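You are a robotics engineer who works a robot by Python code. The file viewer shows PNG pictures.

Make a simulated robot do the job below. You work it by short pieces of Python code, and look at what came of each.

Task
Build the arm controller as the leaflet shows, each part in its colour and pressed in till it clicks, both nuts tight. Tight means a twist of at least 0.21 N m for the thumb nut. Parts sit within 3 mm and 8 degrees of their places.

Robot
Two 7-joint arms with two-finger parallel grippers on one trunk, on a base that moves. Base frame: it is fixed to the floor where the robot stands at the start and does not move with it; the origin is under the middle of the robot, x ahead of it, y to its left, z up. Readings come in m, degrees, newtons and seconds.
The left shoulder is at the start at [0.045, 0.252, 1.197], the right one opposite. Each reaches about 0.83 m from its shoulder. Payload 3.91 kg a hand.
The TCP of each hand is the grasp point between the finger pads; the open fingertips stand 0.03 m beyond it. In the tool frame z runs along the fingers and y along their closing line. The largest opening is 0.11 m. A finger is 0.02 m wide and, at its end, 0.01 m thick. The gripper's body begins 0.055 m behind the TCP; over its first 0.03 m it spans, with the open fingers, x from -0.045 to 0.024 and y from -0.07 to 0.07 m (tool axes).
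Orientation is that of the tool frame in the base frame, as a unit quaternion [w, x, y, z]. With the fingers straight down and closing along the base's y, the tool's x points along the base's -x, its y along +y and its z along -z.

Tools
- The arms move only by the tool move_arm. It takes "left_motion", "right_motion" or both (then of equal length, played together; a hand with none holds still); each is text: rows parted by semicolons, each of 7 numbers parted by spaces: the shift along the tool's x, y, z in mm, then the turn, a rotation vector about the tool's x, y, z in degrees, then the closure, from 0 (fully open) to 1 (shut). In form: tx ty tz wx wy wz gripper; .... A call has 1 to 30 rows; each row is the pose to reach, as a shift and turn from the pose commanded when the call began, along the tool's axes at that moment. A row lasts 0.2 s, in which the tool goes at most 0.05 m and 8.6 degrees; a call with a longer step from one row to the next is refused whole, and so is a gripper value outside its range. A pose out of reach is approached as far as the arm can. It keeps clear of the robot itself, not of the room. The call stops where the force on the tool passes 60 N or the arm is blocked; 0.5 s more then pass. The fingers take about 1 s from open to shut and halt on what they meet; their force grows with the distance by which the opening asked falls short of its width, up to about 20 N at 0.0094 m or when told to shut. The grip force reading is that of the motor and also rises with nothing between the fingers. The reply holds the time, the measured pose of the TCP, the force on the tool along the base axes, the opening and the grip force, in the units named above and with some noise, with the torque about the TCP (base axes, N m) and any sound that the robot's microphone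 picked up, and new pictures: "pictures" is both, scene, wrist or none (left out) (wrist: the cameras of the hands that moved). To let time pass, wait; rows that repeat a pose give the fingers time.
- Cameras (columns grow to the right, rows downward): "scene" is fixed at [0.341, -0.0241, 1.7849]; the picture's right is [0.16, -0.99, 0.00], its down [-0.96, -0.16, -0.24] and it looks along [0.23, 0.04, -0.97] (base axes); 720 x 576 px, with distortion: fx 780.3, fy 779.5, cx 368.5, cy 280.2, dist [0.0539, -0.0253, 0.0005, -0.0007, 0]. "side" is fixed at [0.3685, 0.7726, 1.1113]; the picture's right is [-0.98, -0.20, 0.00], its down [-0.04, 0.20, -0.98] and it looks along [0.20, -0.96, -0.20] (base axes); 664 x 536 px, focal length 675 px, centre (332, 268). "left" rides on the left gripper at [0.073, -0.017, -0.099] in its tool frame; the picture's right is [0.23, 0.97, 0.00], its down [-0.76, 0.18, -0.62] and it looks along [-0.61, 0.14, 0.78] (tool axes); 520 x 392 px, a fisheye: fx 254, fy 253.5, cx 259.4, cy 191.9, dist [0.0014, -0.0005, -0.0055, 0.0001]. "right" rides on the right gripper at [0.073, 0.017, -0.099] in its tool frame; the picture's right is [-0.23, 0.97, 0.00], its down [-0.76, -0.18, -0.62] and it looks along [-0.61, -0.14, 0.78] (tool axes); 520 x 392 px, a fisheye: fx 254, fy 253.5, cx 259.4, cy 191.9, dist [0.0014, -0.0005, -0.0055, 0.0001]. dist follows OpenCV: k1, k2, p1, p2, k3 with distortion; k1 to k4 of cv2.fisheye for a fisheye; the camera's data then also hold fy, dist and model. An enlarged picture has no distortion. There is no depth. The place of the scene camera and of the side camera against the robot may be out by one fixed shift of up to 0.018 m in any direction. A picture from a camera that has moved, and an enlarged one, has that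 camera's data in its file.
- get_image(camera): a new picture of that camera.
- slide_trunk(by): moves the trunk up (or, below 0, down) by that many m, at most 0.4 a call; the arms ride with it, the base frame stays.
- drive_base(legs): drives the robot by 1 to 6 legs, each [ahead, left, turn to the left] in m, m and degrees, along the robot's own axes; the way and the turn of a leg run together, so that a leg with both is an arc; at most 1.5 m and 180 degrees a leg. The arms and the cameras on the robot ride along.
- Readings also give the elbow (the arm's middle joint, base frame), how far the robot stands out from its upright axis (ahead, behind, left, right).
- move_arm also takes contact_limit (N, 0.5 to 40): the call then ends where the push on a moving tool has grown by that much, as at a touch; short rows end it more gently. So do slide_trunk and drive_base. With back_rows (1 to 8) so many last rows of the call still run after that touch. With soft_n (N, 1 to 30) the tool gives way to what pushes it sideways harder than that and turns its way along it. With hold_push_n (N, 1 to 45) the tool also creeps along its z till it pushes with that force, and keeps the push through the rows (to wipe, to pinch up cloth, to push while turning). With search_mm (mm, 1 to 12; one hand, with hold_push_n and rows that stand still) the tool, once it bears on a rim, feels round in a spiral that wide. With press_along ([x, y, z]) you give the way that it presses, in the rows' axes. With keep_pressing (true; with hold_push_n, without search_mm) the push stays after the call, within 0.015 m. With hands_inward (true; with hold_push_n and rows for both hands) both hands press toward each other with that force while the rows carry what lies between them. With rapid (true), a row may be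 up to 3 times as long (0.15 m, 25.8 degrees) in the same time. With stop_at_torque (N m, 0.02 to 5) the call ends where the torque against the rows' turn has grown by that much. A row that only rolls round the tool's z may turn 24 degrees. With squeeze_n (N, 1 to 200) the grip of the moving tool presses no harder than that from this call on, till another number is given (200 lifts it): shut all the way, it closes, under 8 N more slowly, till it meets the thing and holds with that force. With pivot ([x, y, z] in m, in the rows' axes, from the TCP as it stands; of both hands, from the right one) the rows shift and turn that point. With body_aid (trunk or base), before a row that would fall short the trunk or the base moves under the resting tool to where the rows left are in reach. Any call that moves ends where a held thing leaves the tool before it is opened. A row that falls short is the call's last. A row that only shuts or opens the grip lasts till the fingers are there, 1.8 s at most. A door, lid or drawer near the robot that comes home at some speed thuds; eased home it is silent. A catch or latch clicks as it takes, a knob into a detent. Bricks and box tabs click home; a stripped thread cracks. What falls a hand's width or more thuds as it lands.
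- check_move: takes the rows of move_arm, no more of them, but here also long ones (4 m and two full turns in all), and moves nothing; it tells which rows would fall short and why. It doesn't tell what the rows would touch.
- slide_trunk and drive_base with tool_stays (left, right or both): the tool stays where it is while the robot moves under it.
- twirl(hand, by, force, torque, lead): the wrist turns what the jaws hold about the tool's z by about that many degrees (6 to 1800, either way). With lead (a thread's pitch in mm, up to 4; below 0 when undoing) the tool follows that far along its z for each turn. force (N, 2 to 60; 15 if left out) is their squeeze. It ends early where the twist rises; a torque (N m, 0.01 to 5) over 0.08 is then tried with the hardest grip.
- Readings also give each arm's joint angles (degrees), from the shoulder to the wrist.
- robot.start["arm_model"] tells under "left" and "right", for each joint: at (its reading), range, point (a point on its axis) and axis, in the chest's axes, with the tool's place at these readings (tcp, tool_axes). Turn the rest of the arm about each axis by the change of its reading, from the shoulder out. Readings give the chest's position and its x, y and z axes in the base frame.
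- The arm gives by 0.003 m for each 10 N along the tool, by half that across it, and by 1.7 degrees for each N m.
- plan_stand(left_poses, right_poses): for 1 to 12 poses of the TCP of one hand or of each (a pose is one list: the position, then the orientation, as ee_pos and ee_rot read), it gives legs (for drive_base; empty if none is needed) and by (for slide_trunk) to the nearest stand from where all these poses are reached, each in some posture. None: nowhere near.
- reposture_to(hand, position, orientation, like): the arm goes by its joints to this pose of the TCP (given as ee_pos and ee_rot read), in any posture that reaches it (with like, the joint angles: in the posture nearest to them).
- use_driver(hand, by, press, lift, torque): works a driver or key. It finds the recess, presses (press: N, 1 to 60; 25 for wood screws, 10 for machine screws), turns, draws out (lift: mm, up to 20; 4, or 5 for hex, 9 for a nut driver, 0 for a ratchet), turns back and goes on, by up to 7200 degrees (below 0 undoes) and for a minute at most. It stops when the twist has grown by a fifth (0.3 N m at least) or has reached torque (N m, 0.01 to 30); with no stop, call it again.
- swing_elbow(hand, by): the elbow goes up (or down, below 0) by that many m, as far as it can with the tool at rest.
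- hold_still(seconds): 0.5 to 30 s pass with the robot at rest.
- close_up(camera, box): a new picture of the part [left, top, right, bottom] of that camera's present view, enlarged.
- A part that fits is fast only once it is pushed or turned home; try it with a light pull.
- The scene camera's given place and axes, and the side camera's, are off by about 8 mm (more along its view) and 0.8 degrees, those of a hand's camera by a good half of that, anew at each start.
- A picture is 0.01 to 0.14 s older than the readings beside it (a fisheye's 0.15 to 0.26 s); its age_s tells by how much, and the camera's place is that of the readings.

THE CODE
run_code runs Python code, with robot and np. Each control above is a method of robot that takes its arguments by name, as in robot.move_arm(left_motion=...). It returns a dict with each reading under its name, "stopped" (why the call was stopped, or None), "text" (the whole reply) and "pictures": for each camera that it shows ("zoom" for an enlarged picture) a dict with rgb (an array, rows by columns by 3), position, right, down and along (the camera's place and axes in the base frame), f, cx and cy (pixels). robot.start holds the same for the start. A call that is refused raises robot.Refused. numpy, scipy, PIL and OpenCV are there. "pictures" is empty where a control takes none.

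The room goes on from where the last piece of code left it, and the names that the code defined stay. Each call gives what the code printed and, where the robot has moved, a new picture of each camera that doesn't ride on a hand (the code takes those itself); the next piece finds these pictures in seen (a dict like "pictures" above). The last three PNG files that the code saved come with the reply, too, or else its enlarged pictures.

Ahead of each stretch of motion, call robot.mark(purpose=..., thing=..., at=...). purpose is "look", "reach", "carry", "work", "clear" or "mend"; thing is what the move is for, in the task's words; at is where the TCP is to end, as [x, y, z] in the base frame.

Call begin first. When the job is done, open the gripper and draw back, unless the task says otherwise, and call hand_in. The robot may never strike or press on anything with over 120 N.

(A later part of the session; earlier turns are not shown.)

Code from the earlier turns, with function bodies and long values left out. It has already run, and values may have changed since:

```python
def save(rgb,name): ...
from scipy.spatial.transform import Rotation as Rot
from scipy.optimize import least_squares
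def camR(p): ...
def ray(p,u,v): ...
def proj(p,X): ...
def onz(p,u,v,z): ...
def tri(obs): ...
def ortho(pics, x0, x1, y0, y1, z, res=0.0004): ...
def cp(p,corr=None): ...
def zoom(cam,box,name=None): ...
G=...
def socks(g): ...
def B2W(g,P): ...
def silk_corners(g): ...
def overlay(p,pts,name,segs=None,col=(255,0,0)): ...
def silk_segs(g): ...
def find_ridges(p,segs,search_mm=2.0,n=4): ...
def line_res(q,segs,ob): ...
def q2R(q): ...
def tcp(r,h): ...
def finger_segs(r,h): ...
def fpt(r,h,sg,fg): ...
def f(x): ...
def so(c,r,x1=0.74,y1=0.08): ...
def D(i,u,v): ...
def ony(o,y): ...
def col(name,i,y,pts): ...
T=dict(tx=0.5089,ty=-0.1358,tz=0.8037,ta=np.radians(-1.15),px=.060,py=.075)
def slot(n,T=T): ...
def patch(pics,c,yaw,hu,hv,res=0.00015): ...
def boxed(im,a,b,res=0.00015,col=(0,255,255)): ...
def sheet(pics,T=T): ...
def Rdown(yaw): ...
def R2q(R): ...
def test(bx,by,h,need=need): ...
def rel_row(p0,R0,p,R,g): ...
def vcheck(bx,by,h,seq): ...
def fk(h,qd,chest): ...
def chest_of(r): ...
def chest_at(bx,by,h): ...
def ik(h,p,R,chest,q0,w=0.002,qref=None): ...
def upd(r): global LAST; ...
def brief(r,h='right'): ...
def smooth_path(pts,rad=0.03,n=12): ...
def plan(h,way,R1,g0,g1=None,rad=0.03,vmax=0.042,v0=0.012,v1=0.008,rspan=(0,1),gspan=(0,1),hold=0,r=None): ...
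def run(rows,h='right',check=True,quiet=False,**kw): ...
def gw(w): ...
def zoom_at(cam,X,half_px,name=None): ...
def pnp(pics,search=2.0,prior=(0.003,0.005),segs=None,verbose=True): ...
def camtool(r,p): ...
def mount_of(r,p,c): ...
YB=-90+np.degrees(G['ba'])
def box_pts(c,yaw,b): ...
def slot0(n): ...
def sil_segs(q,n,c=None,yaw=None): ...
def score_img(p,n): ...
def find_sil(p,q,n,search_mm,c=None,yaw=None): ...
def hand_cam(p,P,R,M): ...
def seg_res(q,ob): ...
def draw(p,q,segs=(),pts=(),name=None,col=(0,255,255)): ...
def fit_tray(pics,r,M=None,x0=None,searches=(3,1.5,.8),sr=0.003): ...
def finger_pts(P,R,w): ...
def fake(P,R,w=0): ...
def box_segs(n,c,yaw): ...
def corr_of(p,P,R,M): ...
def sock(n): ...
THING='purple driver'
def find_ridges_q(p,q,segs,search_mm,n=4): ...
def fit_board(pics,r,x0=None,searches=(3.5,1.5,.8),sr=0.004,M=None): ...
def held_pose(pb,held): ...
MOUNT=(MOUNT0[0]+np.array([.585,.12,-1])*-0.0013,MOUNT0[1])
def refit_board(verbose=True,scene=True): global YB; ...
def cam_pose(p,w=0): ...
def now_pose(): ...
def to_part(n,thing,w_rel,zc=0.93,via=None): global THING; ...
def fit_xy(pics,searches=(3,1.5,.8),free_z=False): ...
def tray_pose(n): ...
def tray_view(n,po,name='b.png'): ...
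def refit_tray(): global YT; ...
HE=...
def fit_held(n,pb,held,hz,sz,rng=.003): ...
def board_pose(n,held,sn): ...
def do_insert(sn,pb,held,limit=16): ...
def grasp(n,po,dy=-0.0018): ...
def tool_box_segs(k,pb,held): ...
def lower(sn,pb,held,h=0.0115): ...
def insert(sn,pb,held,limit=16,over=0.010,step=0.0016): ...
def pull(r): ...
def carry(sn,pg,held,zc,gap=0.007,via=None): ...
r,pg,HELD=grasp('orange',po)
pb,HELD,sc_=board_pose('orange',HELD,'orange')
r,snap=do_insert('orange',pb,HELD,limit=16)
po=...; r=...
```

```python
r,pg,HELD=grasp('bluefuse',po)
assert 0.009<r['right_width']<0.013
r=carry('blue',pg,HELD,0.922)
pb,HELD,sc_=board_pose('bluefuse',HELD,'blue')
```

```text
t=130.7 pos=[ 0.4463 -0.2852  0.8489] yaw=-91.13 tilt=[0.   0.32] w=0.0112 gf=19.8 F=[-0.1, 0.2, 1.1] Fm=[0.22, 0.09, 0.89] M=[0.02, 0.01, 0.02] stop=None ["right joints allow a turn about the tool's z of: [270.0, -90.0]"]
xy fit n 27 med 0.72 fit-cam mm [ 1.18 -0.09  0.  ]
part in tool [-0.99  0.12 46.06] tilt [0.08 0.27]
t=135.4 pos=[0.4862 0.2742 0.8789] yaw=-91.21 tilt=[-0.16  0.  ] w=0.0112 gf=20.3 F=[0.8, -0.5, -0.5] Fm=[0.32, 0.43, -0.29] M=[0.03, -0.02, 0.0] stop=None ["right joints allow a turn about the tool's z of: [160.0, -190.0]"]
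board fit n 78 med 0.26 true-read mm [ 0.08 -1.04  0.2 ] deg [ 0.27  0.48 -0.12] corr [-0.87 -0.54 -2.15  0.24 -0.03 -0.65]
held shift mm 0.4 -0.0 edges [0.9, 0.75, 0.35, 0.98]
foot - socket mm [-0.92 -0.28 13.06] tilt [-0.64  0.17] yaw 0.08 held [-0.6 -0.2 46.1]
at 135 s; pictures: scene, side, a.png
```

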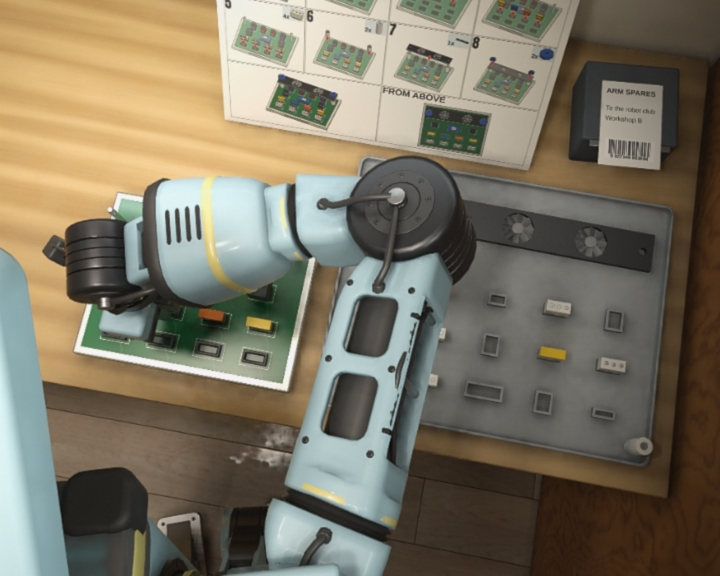

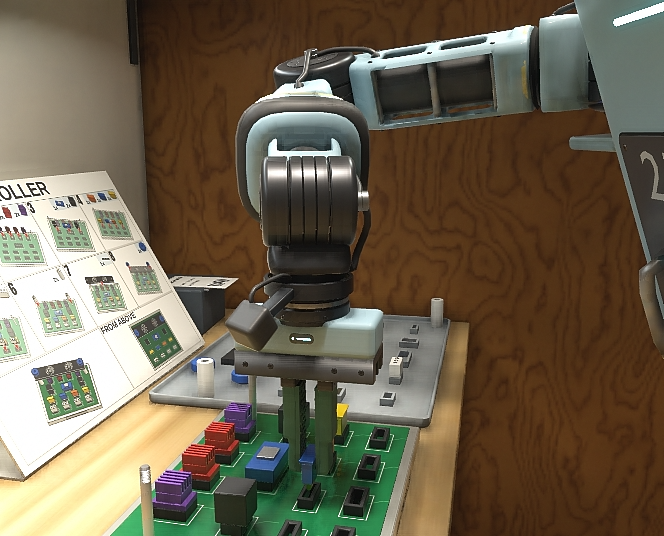

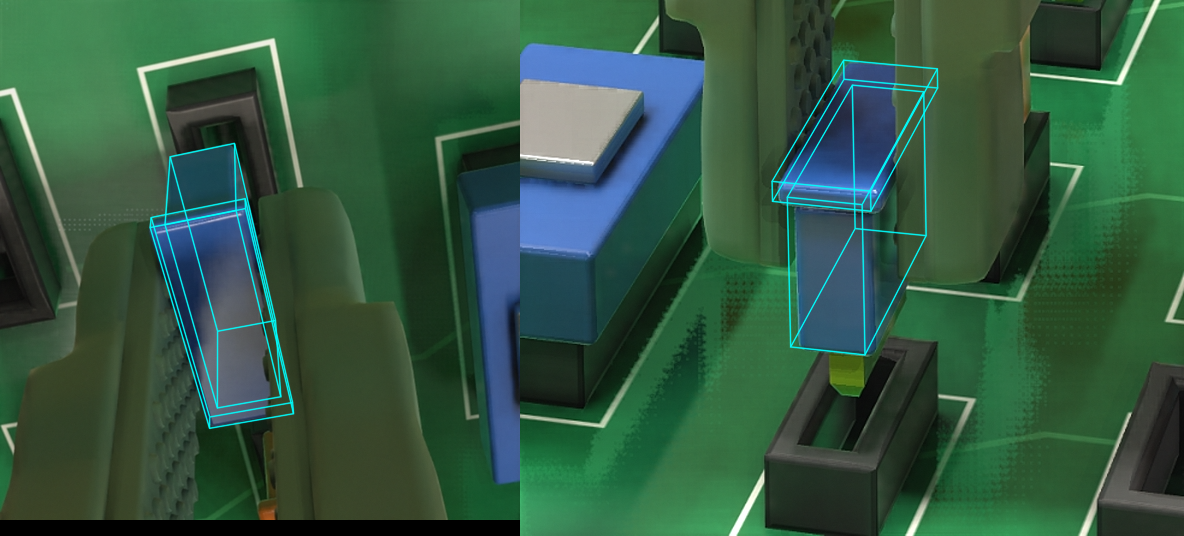

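```python
def fit_board(pics,r,x0=None,searches=(3.0,1.5,.8),sr=0.0015,M=None):
    M=M or MOUNT; P,R,w=tcp(r,'right'); x=np.zeros(6) if x0 is None else x0.copy(); sg=silk_segs(G)
    pose=lambda x:(P+x[:3],Rot.from_rotvec(x[3:]).as_matrix()@R)
    for sm in searches:
        obs=[(p,find_ridges_q(p,hand_cam(p,*pose(x),M),sg,sm)) for p in pics]; obs=[o for o in obs if len(o[1])]
        f=lambda x:np.concatenate([line_res(hand_cam(p,*pose(x),M),sg,ob)/0.7 for p,ob in obs]+[np.tile(x/np.repeat([.004,sr],3)/6,36)])
        s=least_squares(f,x,x_scale=0.01,loss='cauchy'); x=s.x
    n=sum(len(o[1]) for o in obs)
    print('board fit n',n,'med',np.median(np.abs(s.fun[:n])).round(2),'fit-cam mm',(x[:3]*1000).round(2),'deg',np.degrees(x[3:]).round(2))
    return x,pose(x),obs
BB=([30,10,150,130],[110,0,230,120],[195,0,315,120],[70,100,190,220],[160,90,290,200],[280,0,400,120],[280,80,410,210],[370,30,490,170])
pb,HELD,sc_=board_pose('bluefuse',HELD,'blue')
```

```text
board fit n 165 med 0.39 fit-cam mm [-0.48 -0.73  0.55] deg [-0.04 -0.06 -0.1 ]
held shift mm -0.4 0.6 edges [0.7, 0.55, 0.63, 0.88]
foot - socket mm [-1.05 -0.62 12.81] tilt [-0.09 -0.13] yaw 0.11 held [-1.  -0.2 46.7]
at 135 s; pictures: a.png
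```

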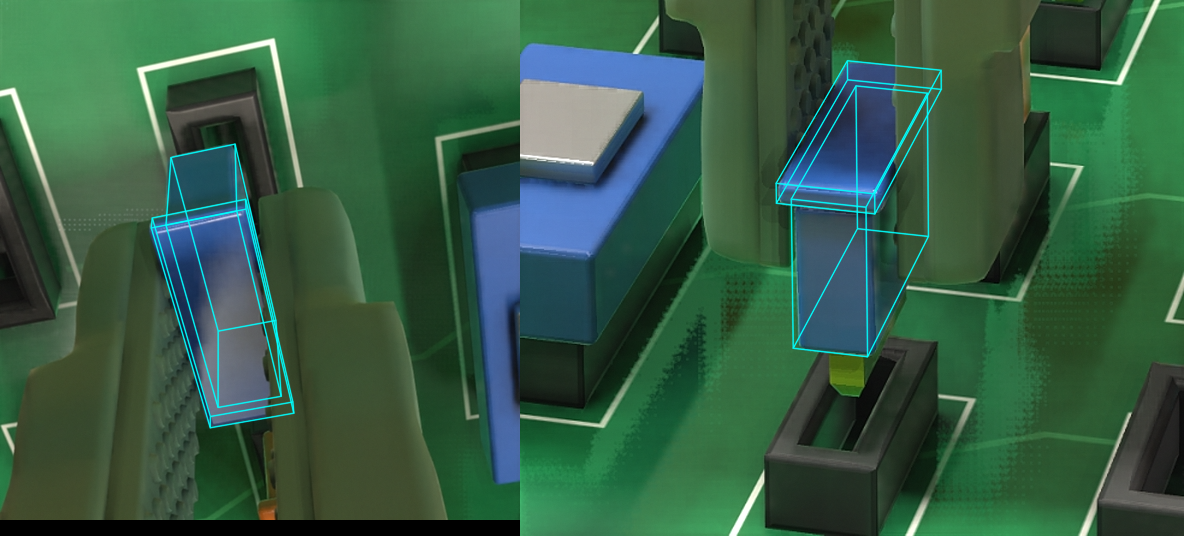

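```python
r,snap=do_insert('blue',pb,HELD+[0,-0.0004,0],limit=16)
if snap:
    r=to_part('yellow2','yellow fuse',0.021,zc=0.918); print(r['right_elbow'],r['right_joint angles'])
    refit_tray(); po=tray_pose('yellow2'); tray_view('yellow2',po)
```

```text
SNAP above seat mm -0.6 F [0.1, 0.2, -0.3] M [0.05, -0.02, 0.02] w 0.0111 stopped in row 12 (r ['heard: snap']
pull 2.0 F [-0.4, 0.65, -5.86] rose mm 0.1 []
board 0.5218 0.2439 -1.32 n 159 med 0.31
t=143.9 pos=[ 0.5047 -0.2104  0.8801] yaw=-91.54 tilt=[0.08 0.08] w=0.025 gf=0.0 F=[-0.5, -1.1, -0.1] Fm=[0.0, 0.08, -0.53] M=[-0.01, 0.0, 0.01] stop=None ["right joints allow a turn about the tool's z of: [230.0, -110.0]"]
[0.2325, -0.3032, 1.1805] [113.8, 106.0, -116.1, 113.9, -100.5, 70.1, -63.2]
tray 0.5104 -0.1358 -1.14 n 59 med 0.2
xy fit n 37 med 0.8 fit-cam mm [ 0.39 -1.07  0.  ]
part in tool [ 0.13  3.21 75.9 ] tilt [ 0.12 -0.07]
at 144 s; pictures: scene, side, c.png, b.png
```

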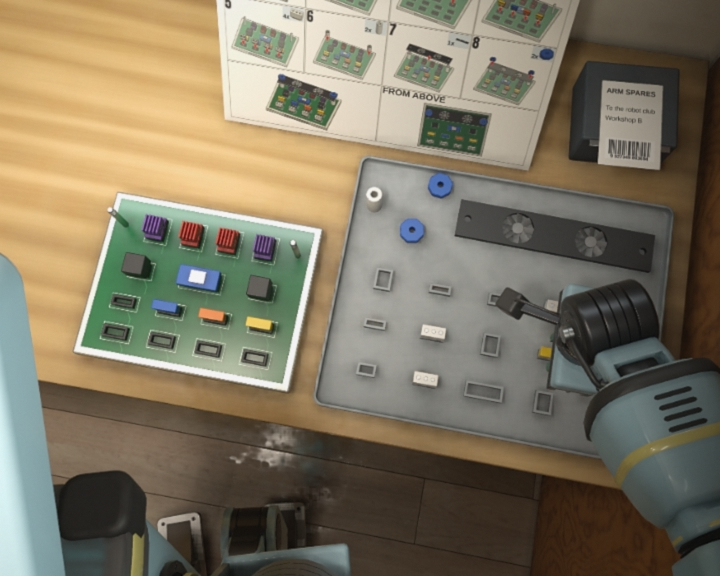

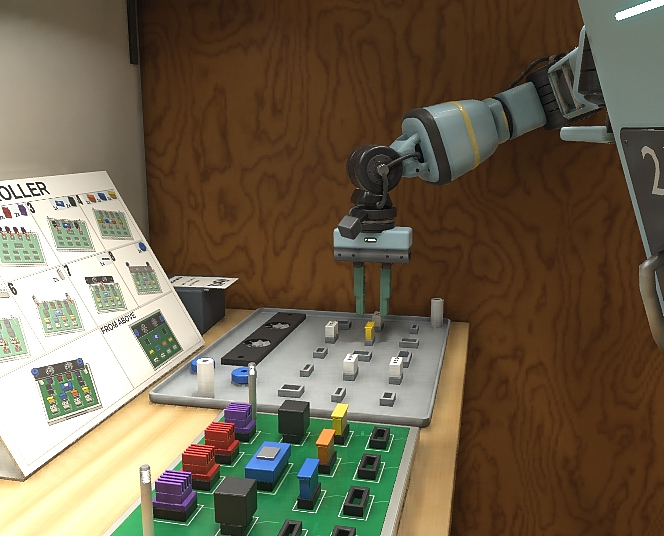

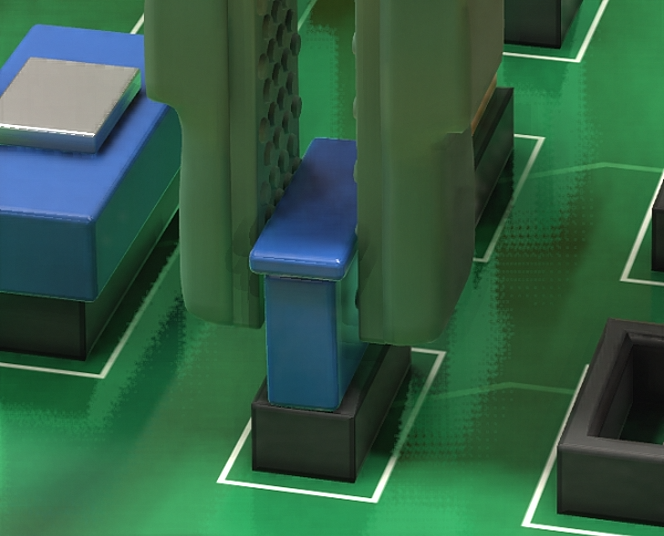

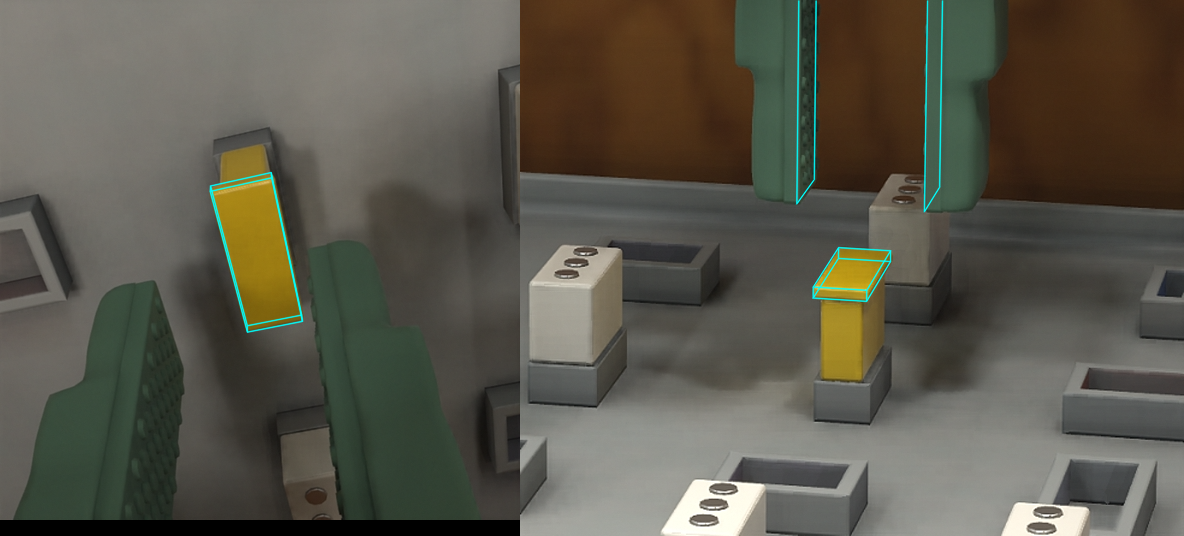

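```python
r,pg,HELD=grasp('yellow2',po)
assert 0.009<r['right_width']<0.013
r=carry('yellow_L',pg,HELD,0.922)
pb,HELD,sc_=board_pose('yellow2',HELD,'yellow_L')
```

```text
t=145.6 pos=[ 0.5093 -0.2115  0.8468] yaw=-91.13 tilt=[-0.08 -0.24] w=0.0111 gf=20.1 F=[0.0, -0.1, 0.3] Fm=[-0.37, -0.18, 0.05] M=[0.02, 0.01, -0.02] stop=None ["right joints allow a turn about the tool's z of: [230.0, -110.0]"]
xy fit n 19 med 0.17 fit-cam mm [ 1.12 -1.29  0.  ]
part in tool [ 1.32 -1.5  42.86] tilt [-0.01 -0.01]
t=150.1 pos=[0.4875 0.3321 0.8816] yaw=-91.62 tilt=[-0.16 -0.16] w=0.011 gf=20.1 F=[0.3, 0.8, 0.0] Fm=[0.52, 0.13, 0.0] M=[-0.04, 0.02, 0.01] stop=None ["right joints allow a turn about the tool's z of: [160.0, -190.0]"]
board fit n 86 med 0.33 fit-cam mm [-0.69 -0.4   0.  ] deg [-0.05  0.04 -0.07]
held shift mm -0.3 0.4 edges [0.8, 0.52, 0.82, 0.99]
foot - socket mm [-0.96 -0.65 19.27] tilt [-0.12 -0.24] yaw -0.31 held [ 1.  -0.2 43.3]
at 150 s; pictures: scene, side, a.png
```

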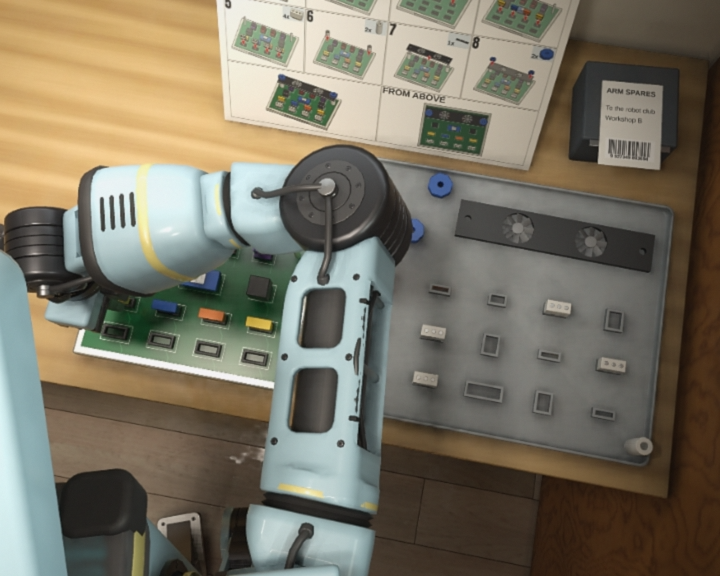

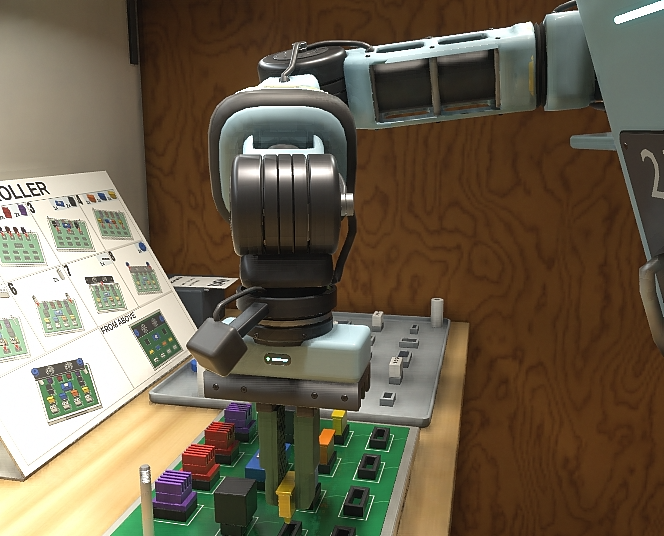

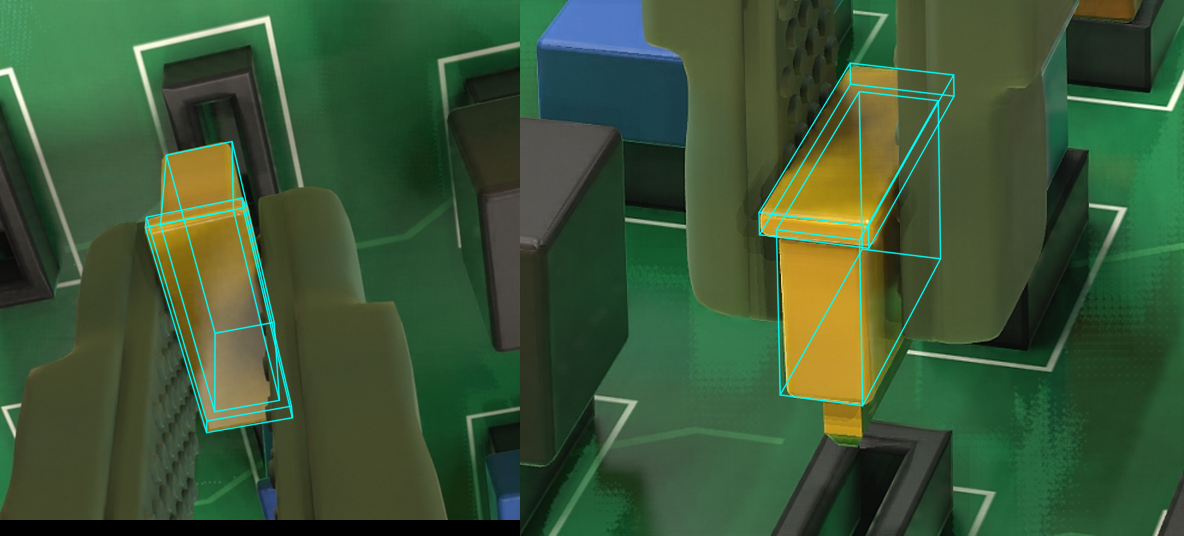

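```python
r,snap=do_insert('yellow_L',pb,HELD+[0,-0.0006,0],limit=16)
if snap:
    r=to_part('white4','white terminal',0.021,zc=0.915); print(r['right_elbow'],r['right_joint angles'])
    refit_tray(); po=tray_pose('white4'); tray_view('white4',po)
```

```text
SNAP above seat mm -0.53 F [-0.5, -0.4, -0.3] M [-0.02, -0.06, -0.03] w 0.011 stopped in row 13 (r ['heard: snap']
pull 2.0 F [-0.27, 0.57, -3.03] rose mm 0.0 []
board 0.5218 0.2439 -1.31 n 173 med 0.36
t=158.0 pos=[ 0.4504 -0.0602  0.8713] yaw=-91.13 tilt=[0.08 0.24] w=0.0268 gf=0.0 F=[1.1, 0.5, 0.3] Fm=[0.15, -0.2, -0.59] M=[-0.01, -0.02, 0.0] stop=None ["right joints allow a turn about the tool's z of: [200.0, -140.0]"]
[0.294, -0.2971, 1.1799] [105.8, 95.3, -116.5, 137.6, -113.6, 69.1, -27.3]
tray 0.5103 -0.136 -1.16 n 66 med 0.77
xy fit n 37 med 0.24 fit-cam mm [0.27 0.05 0.  ]
part in tool [-1.02  0.31 67.65] tilt [0.07 0.21]
at 158 s; pictures: scene, side, c.png, b.png
```

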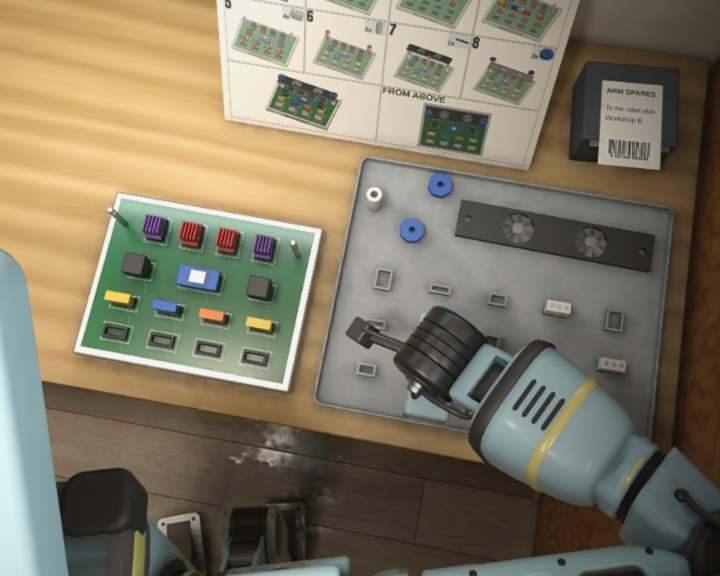

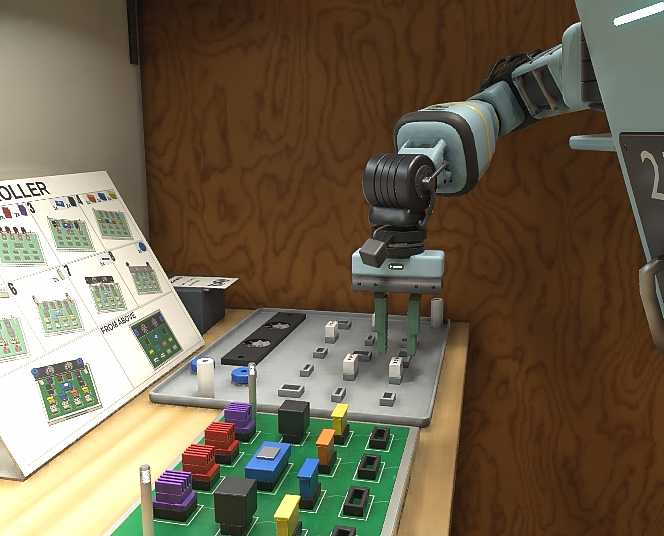

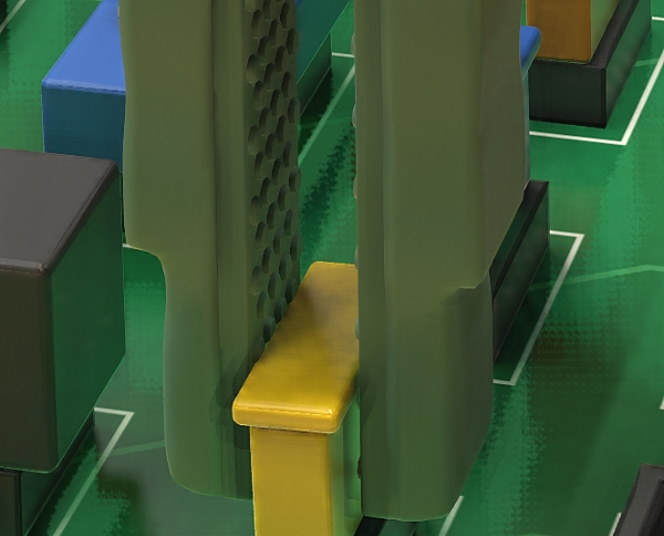

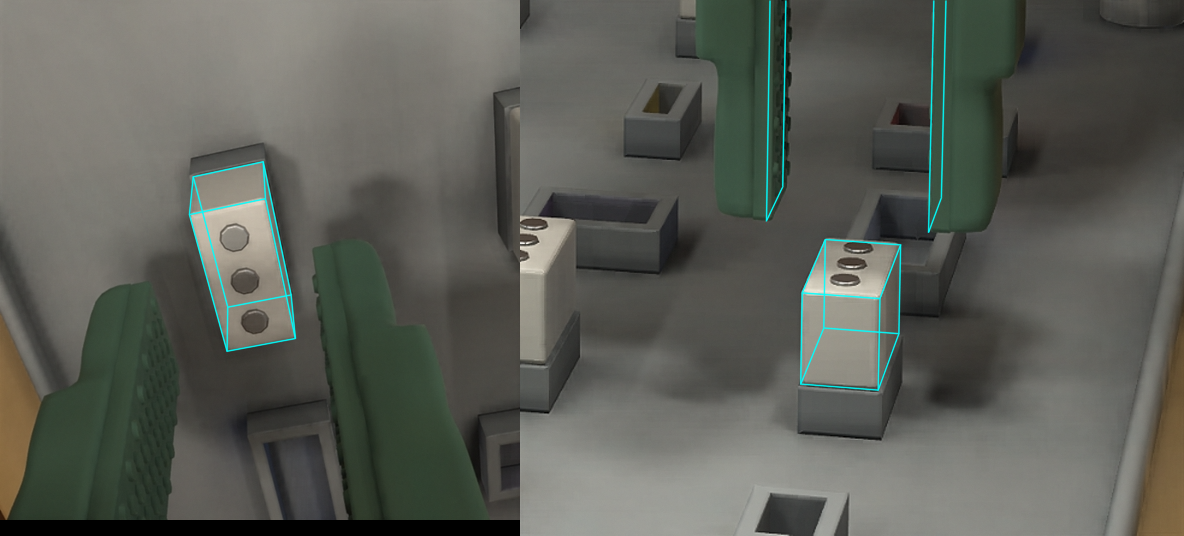

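```python
r,pg,HELD=grasp('white4',po)
assert 0.011<r['right_width']<0.016
r=carry('white_4',pg,HELD,0.905,via=[[0.465,0.04,0.905]])
pb,HELD,sc_=board_pose('white4',HELD,'white_4')
```

```text
t=159.6 pos=[ 0.4516 -0.0627  0.8475] yaw=-91.13 tilt=[ 0.08 -0.24] w=0.0131 gf=20.1 F=[-0.1, 0.7, 0.6] Fm=[-0.08, -0.1, 0.1] M=[-0.02, 0.0, -0.01] stop=None ["right joints allow a turn about the tool's z of: [200.0, -140.0]"]
xy fit n 19 med 0.35 fit-cam mm [ 0.34 -0.98  0.  ]
part in tool [ 1.46  0.2  44.75] tilt [ 0.15 -0.28]
t=162.3 pos=[0.4435 0.156  0.8803] yaw=-91.62 tilt=[-0.08  0.08] w=0.0131 gf=20.1 F=[0.9, 0.4, 0.3] Fm=[0.37, -0.03, -0.14] M=[0.01, -0.03, 0.02] stop=None ["right joints allow a turn about the tool's z of: [160.0, -200.0]"]
board fit n 161 med 0.27 fit-cam mm [0.16 1.3  0.14] deg [-0.03 -0.1  -0.  ]
held shift mm -0.6 2.1 edges [0.99, -0.07, -0.12, 0.92]
foot - socket mm [-0.22  1.83 14.01] tilt [-0.    0.02] yaw -0.24 held [ 0.9 -0.2 46.8]
at 162 s; pictures: scene, side, a.png
```

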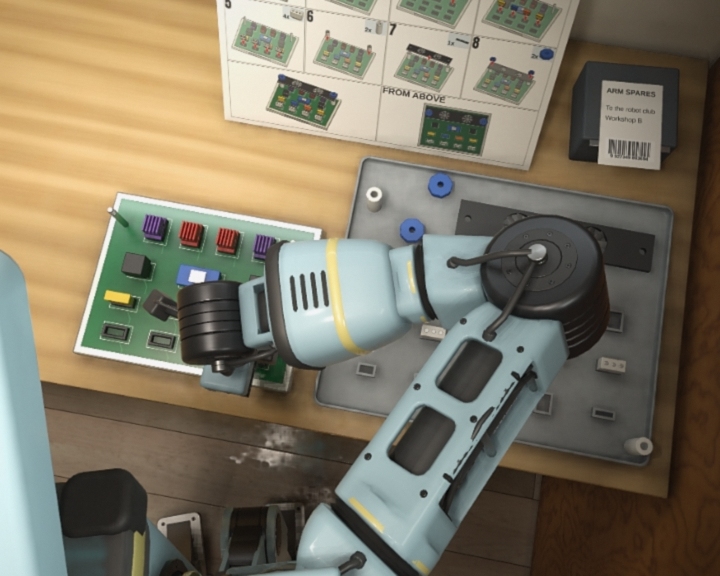

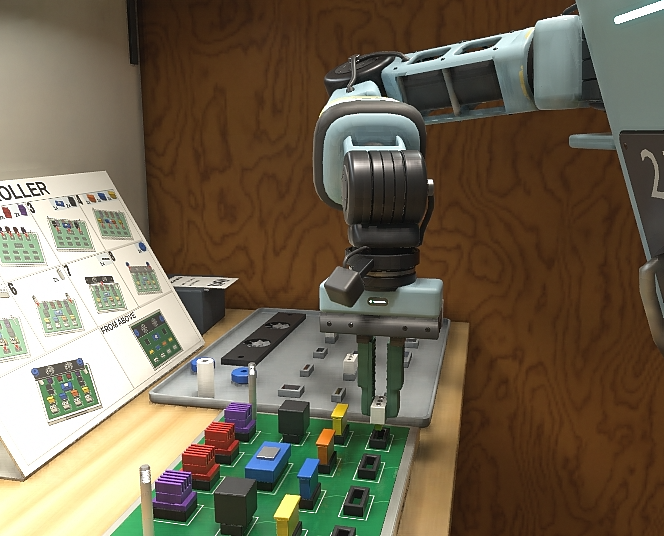

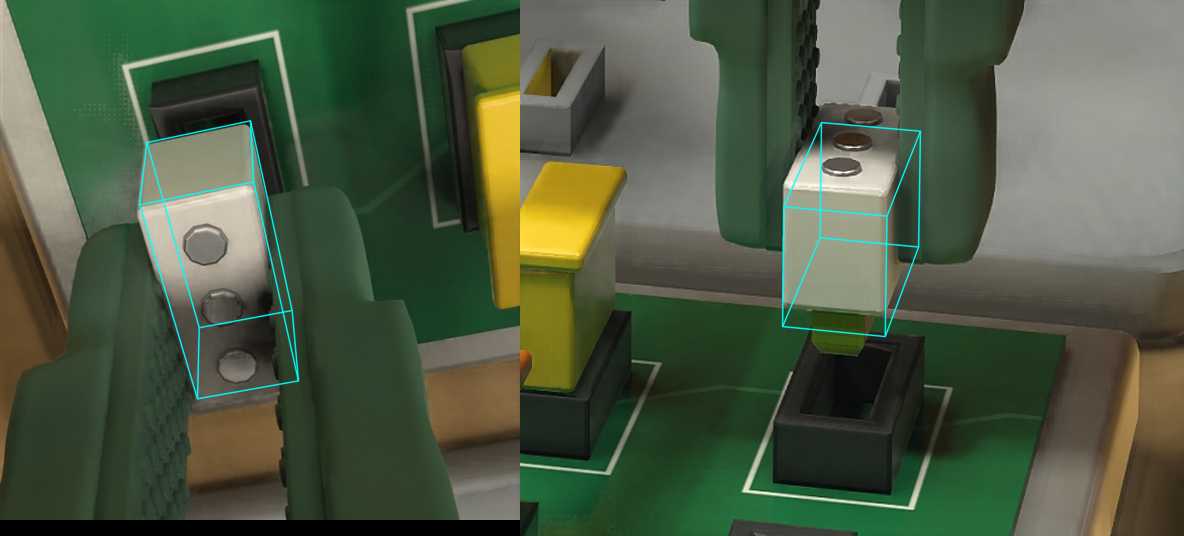

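```python
HE['T']=[(.0148,.0094,.004,-1)]
pb,HELD,sc_=board_pose('white4',np.array([.0015,-.0002,.0445]),'white_4')
```

```text
board fit n 161 med 0.27 fit-cam mm [0.16 1.29 0.13] deg [-0.03 -0.1  -0.  ]
held shift mm 0.8 -0.9 edges [0.97, 0.98]
foot - socket mm [-0.18  3.26 17.26] tilt [-0.    0.02] yaw -0.24 held [ 2.3 -0.2 43.6]
at 162 s; pictures: a.png
```

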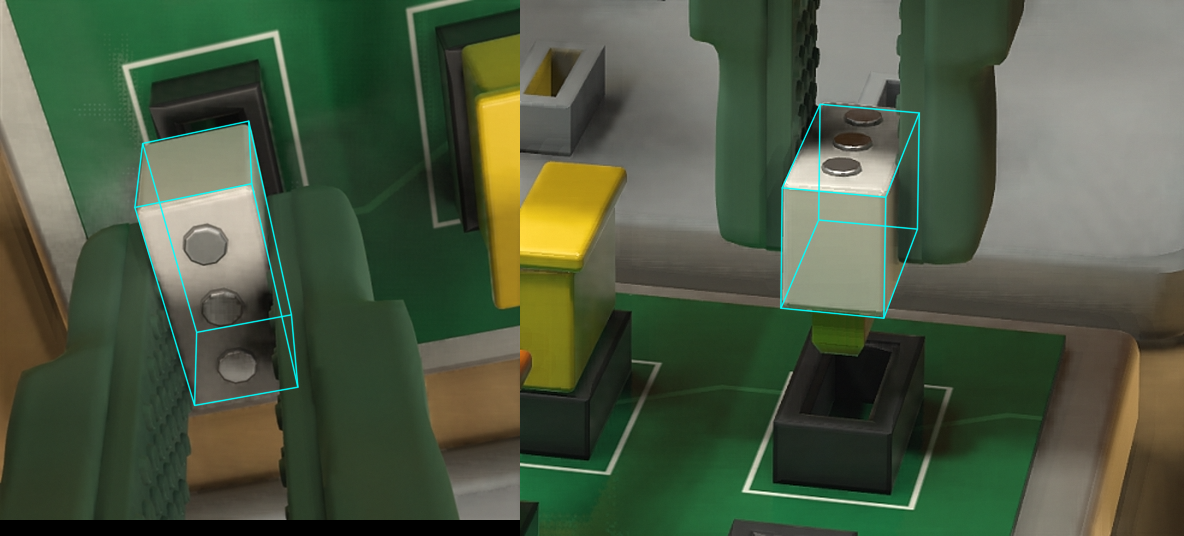

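```python
HE['T']=[(.0151,.0093,.004,-1)]
r=lower('white_4',pb,HELD)
pb,HELD,sc_=board_pose('white4',HELD,'white_4')
e=(pb[0]+pb[1]@HELD-sock('white_4'))*1000
if np.abs(e[:2]).max()<2.6 and sc_>1.6:
    r,snap=do_insert('white_4',pb,HELD,limit=16)
```

```text
board fit n 149 med 0.26 fit-cam mm [-1.02  0.33 -0.09] deg [ 0.03 -0.03 -0.  ]
held shift mm -0.5 0.2 edges [0.95, 0.93]
foot - socket mm [ 1.27 -2.82 11.57] tilt [-0.14 -0.02] yaw -0.2 held [ 1.8 -0.2 43.8]
at 163 s; pictures: scene, side, a.png
```

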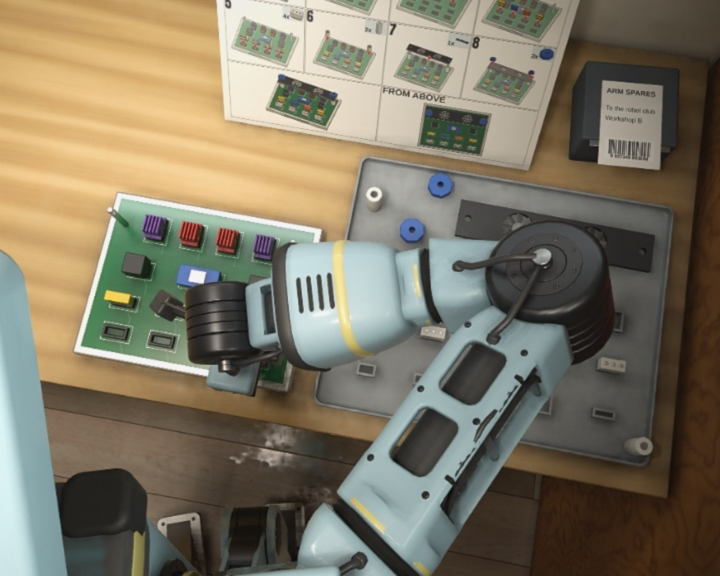

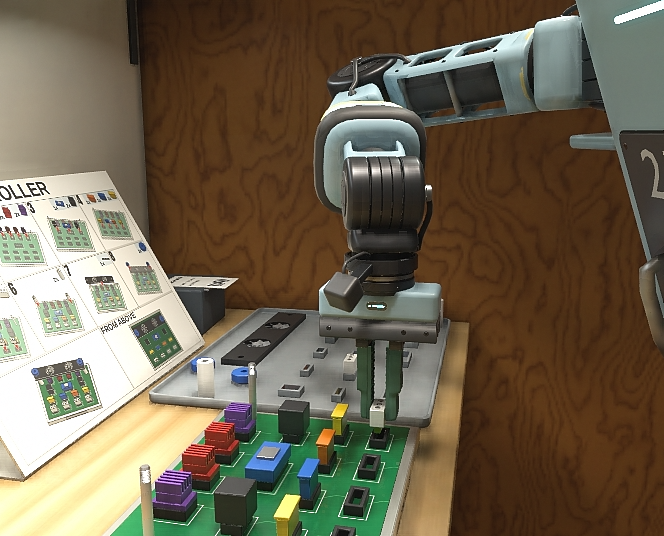

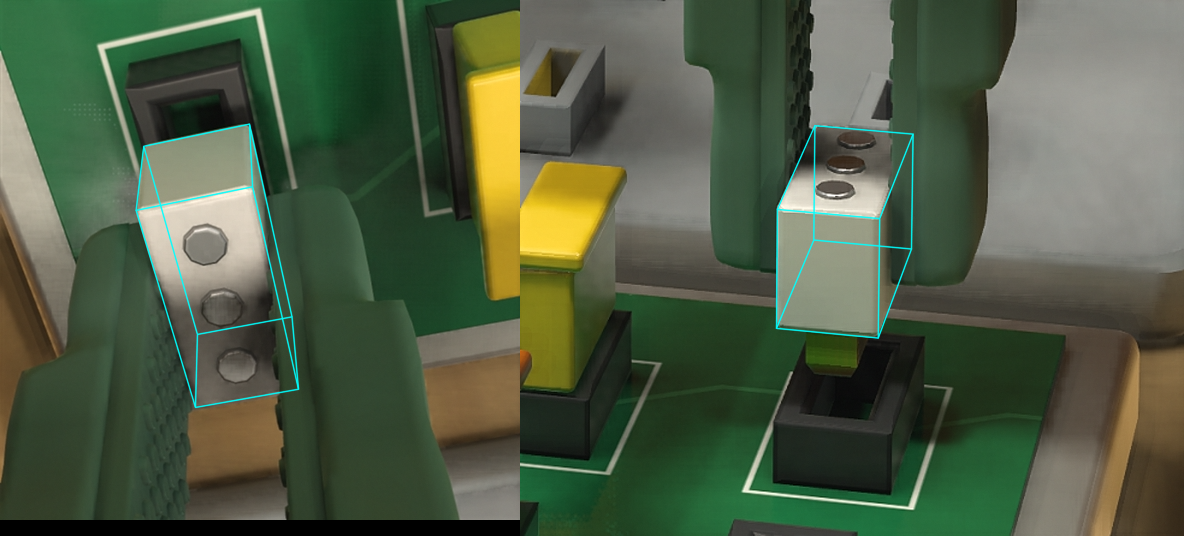

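```python
def damp(sn,pb,held,k=0.25):
    e=pb[0]+pb[1]@held-sock(sn); e[2]=0; return (pb[0]-k*e,pb[1])
r,snap=do_insert('white_4',damp('white_4',pb,HELD,0.2),HELD,limit=16)
```

```text
SNAP above seat mm 1.47 F [-0.5, -0.7, -0.1] M [-0.08, -0.02, 0.01] w 0.0131 stopped in row 12 (r ['heard: snap']
pull 2.0 F [0.86, 3.69, -6.45] rose mm 0.1 []
board 0.5218 0.2439 -1.32 n 165 med 0.31
at 167 s; pictures: scene, side, c.png
```

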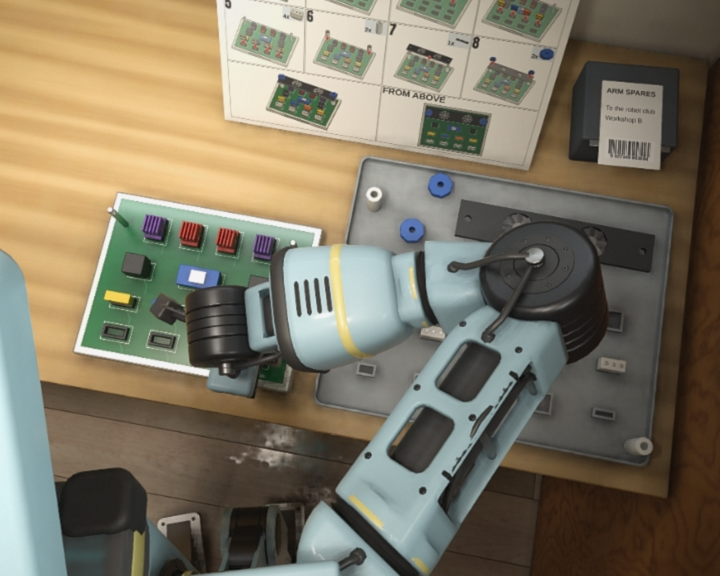

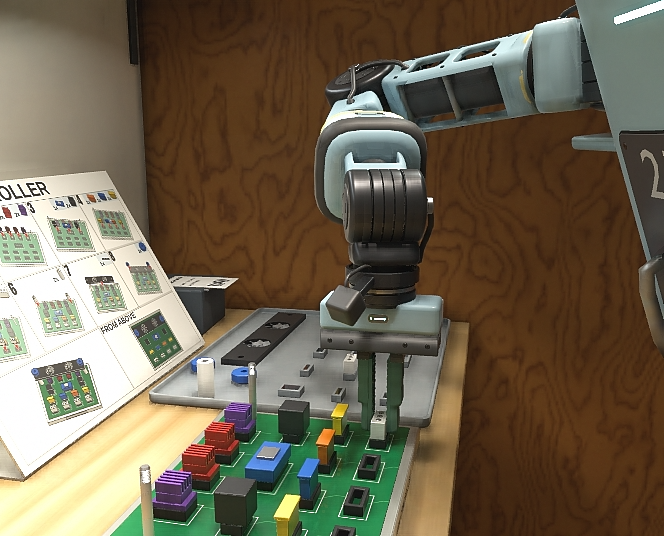

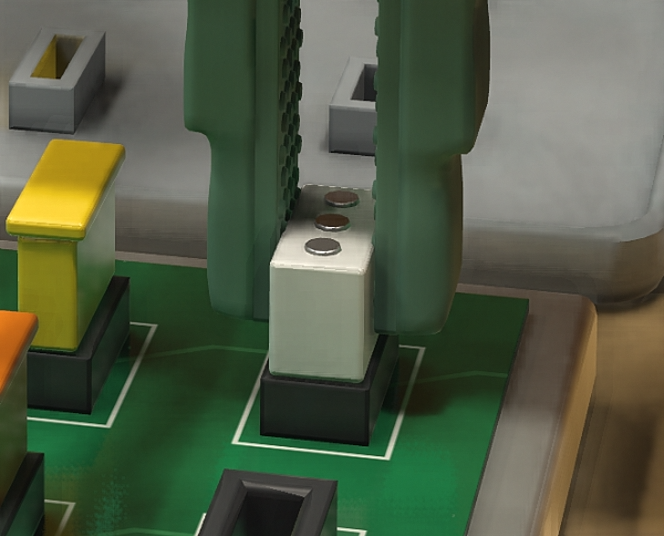

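```python
r=to_part('white2','white terminal',0.023,zc=0.908)
refit_tray(); po=tray_pose('white2'); tray_view('white2',po)
d=po[1].T@(slot0('white2')-po[0]); assert np.abs(d[:2]).max()<0.005
```

```text
t=170.2 pos=[ 0.5112 -0.0602  0.8728] yaw=-91.13 tilt=[-0.08 -0.08] w=0.0269 gf=0.1 F=[-0.4, 0.7, -0.5] Fm=[-0.02, 0.16, -0.01] M=[-0.01, -0.02, -0.04] stop=None ["right joints allow a turn about the tool's z of: [200.0, -140.0]"]
tray 0.5173 -0.1337 4.8 n 16 med 0.96
xy fit n 19 med 1.6 fit-cam mm [1.22 0.82 0.  ]
part in tool [-1.12 -0.56 68.42] tilt [ 0.08 -0.01]
at 170 s; pictures: scene, side, b.png
```

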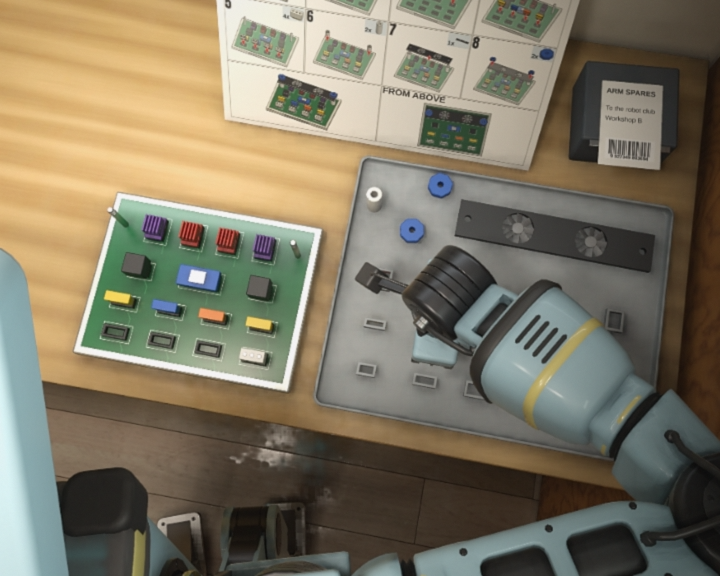

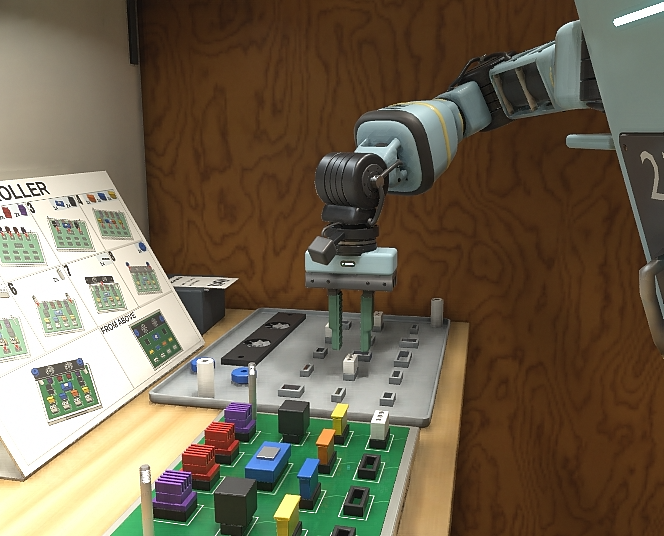

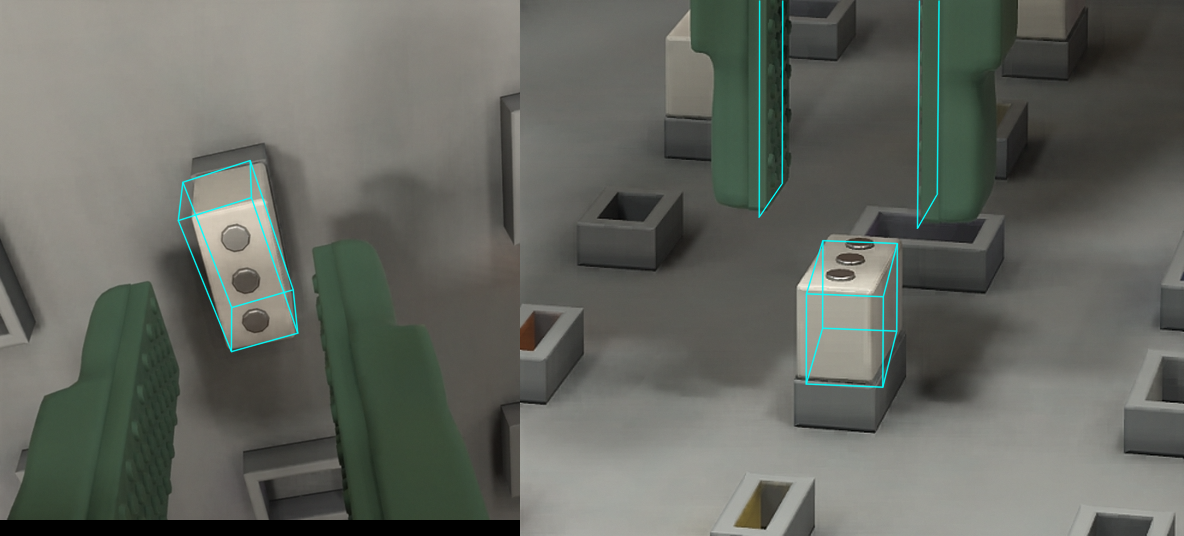

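```python
T.update(tx=0.5104,ty=-0.1358,ta=np.radians(-1.14)); YT=-91.14
po=tray_pose('white2'); tray_view('white2',po)
d=po[1].T@(slot0('white2')-po[0]); assert np.abs(d[:2]).max()<0.003
r,pg,HELD=grasp('white2',po)
assert 0.011<r['right_width']<0.016
r=carry('white_3',pg,HELD,0.915)
pb,HELD,sc_=board_pose('white2',HELD,'white_3')
```

```text
xy fit n 20 med 0.26 fit-cam mm [ 1.08 -1.06  0.  ]
part in tool [-1.13  0.44 68.42] tilt [ 0.08 -0.01]
t=171.9 pos=[ 0.511  -0.0633  0.8487] yaw=-91.54 tilt=[-0.   -0.32] w=0.0133 gf=20.1 F=[-1.2, -0.5, 0.0] Fm=[-0.29, -0.38, 0.25] M=[-0.01, -0.02, -0.01] stop=None ["right joints allow a turn about the tool's z of: [200.0, -140.0]"]
xy fit n 3 med 0.0 fit-cam mm [0. 0. 0.]
part in tool [ 2.06  0.83 45.11] tilt [ 0.01 -0.15]
t=175.0 pos=[0.4448 0.2136 0.8784] yaw=-91.13 tilt=[-0.08  0.08] w=0.0133 gf=19.8 F=[0.3, 0.4, -0.4] Fm=[0.01, -0.03, 0.09] M=[-0.02, -0.02, -0.02] stop=None ["right joints allow a turn about the tool's z of: [170.0, -200.0]"]
board fit n 182 med 0.28 fit-cam mm [-0.16 -0.57  0.46] deg [-0.01 -0.04 -0.17]
held shift mm -0.2 0.4 edges [0.94, 0.92]
foot - socket mm [-1.01  0.66 13.73] tilt [-0.03 -0.02] yaw 0.2 held [ 1.9 -0.2 45.5]
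at 175 s; pictures: scene, side, b.png, a.png
```

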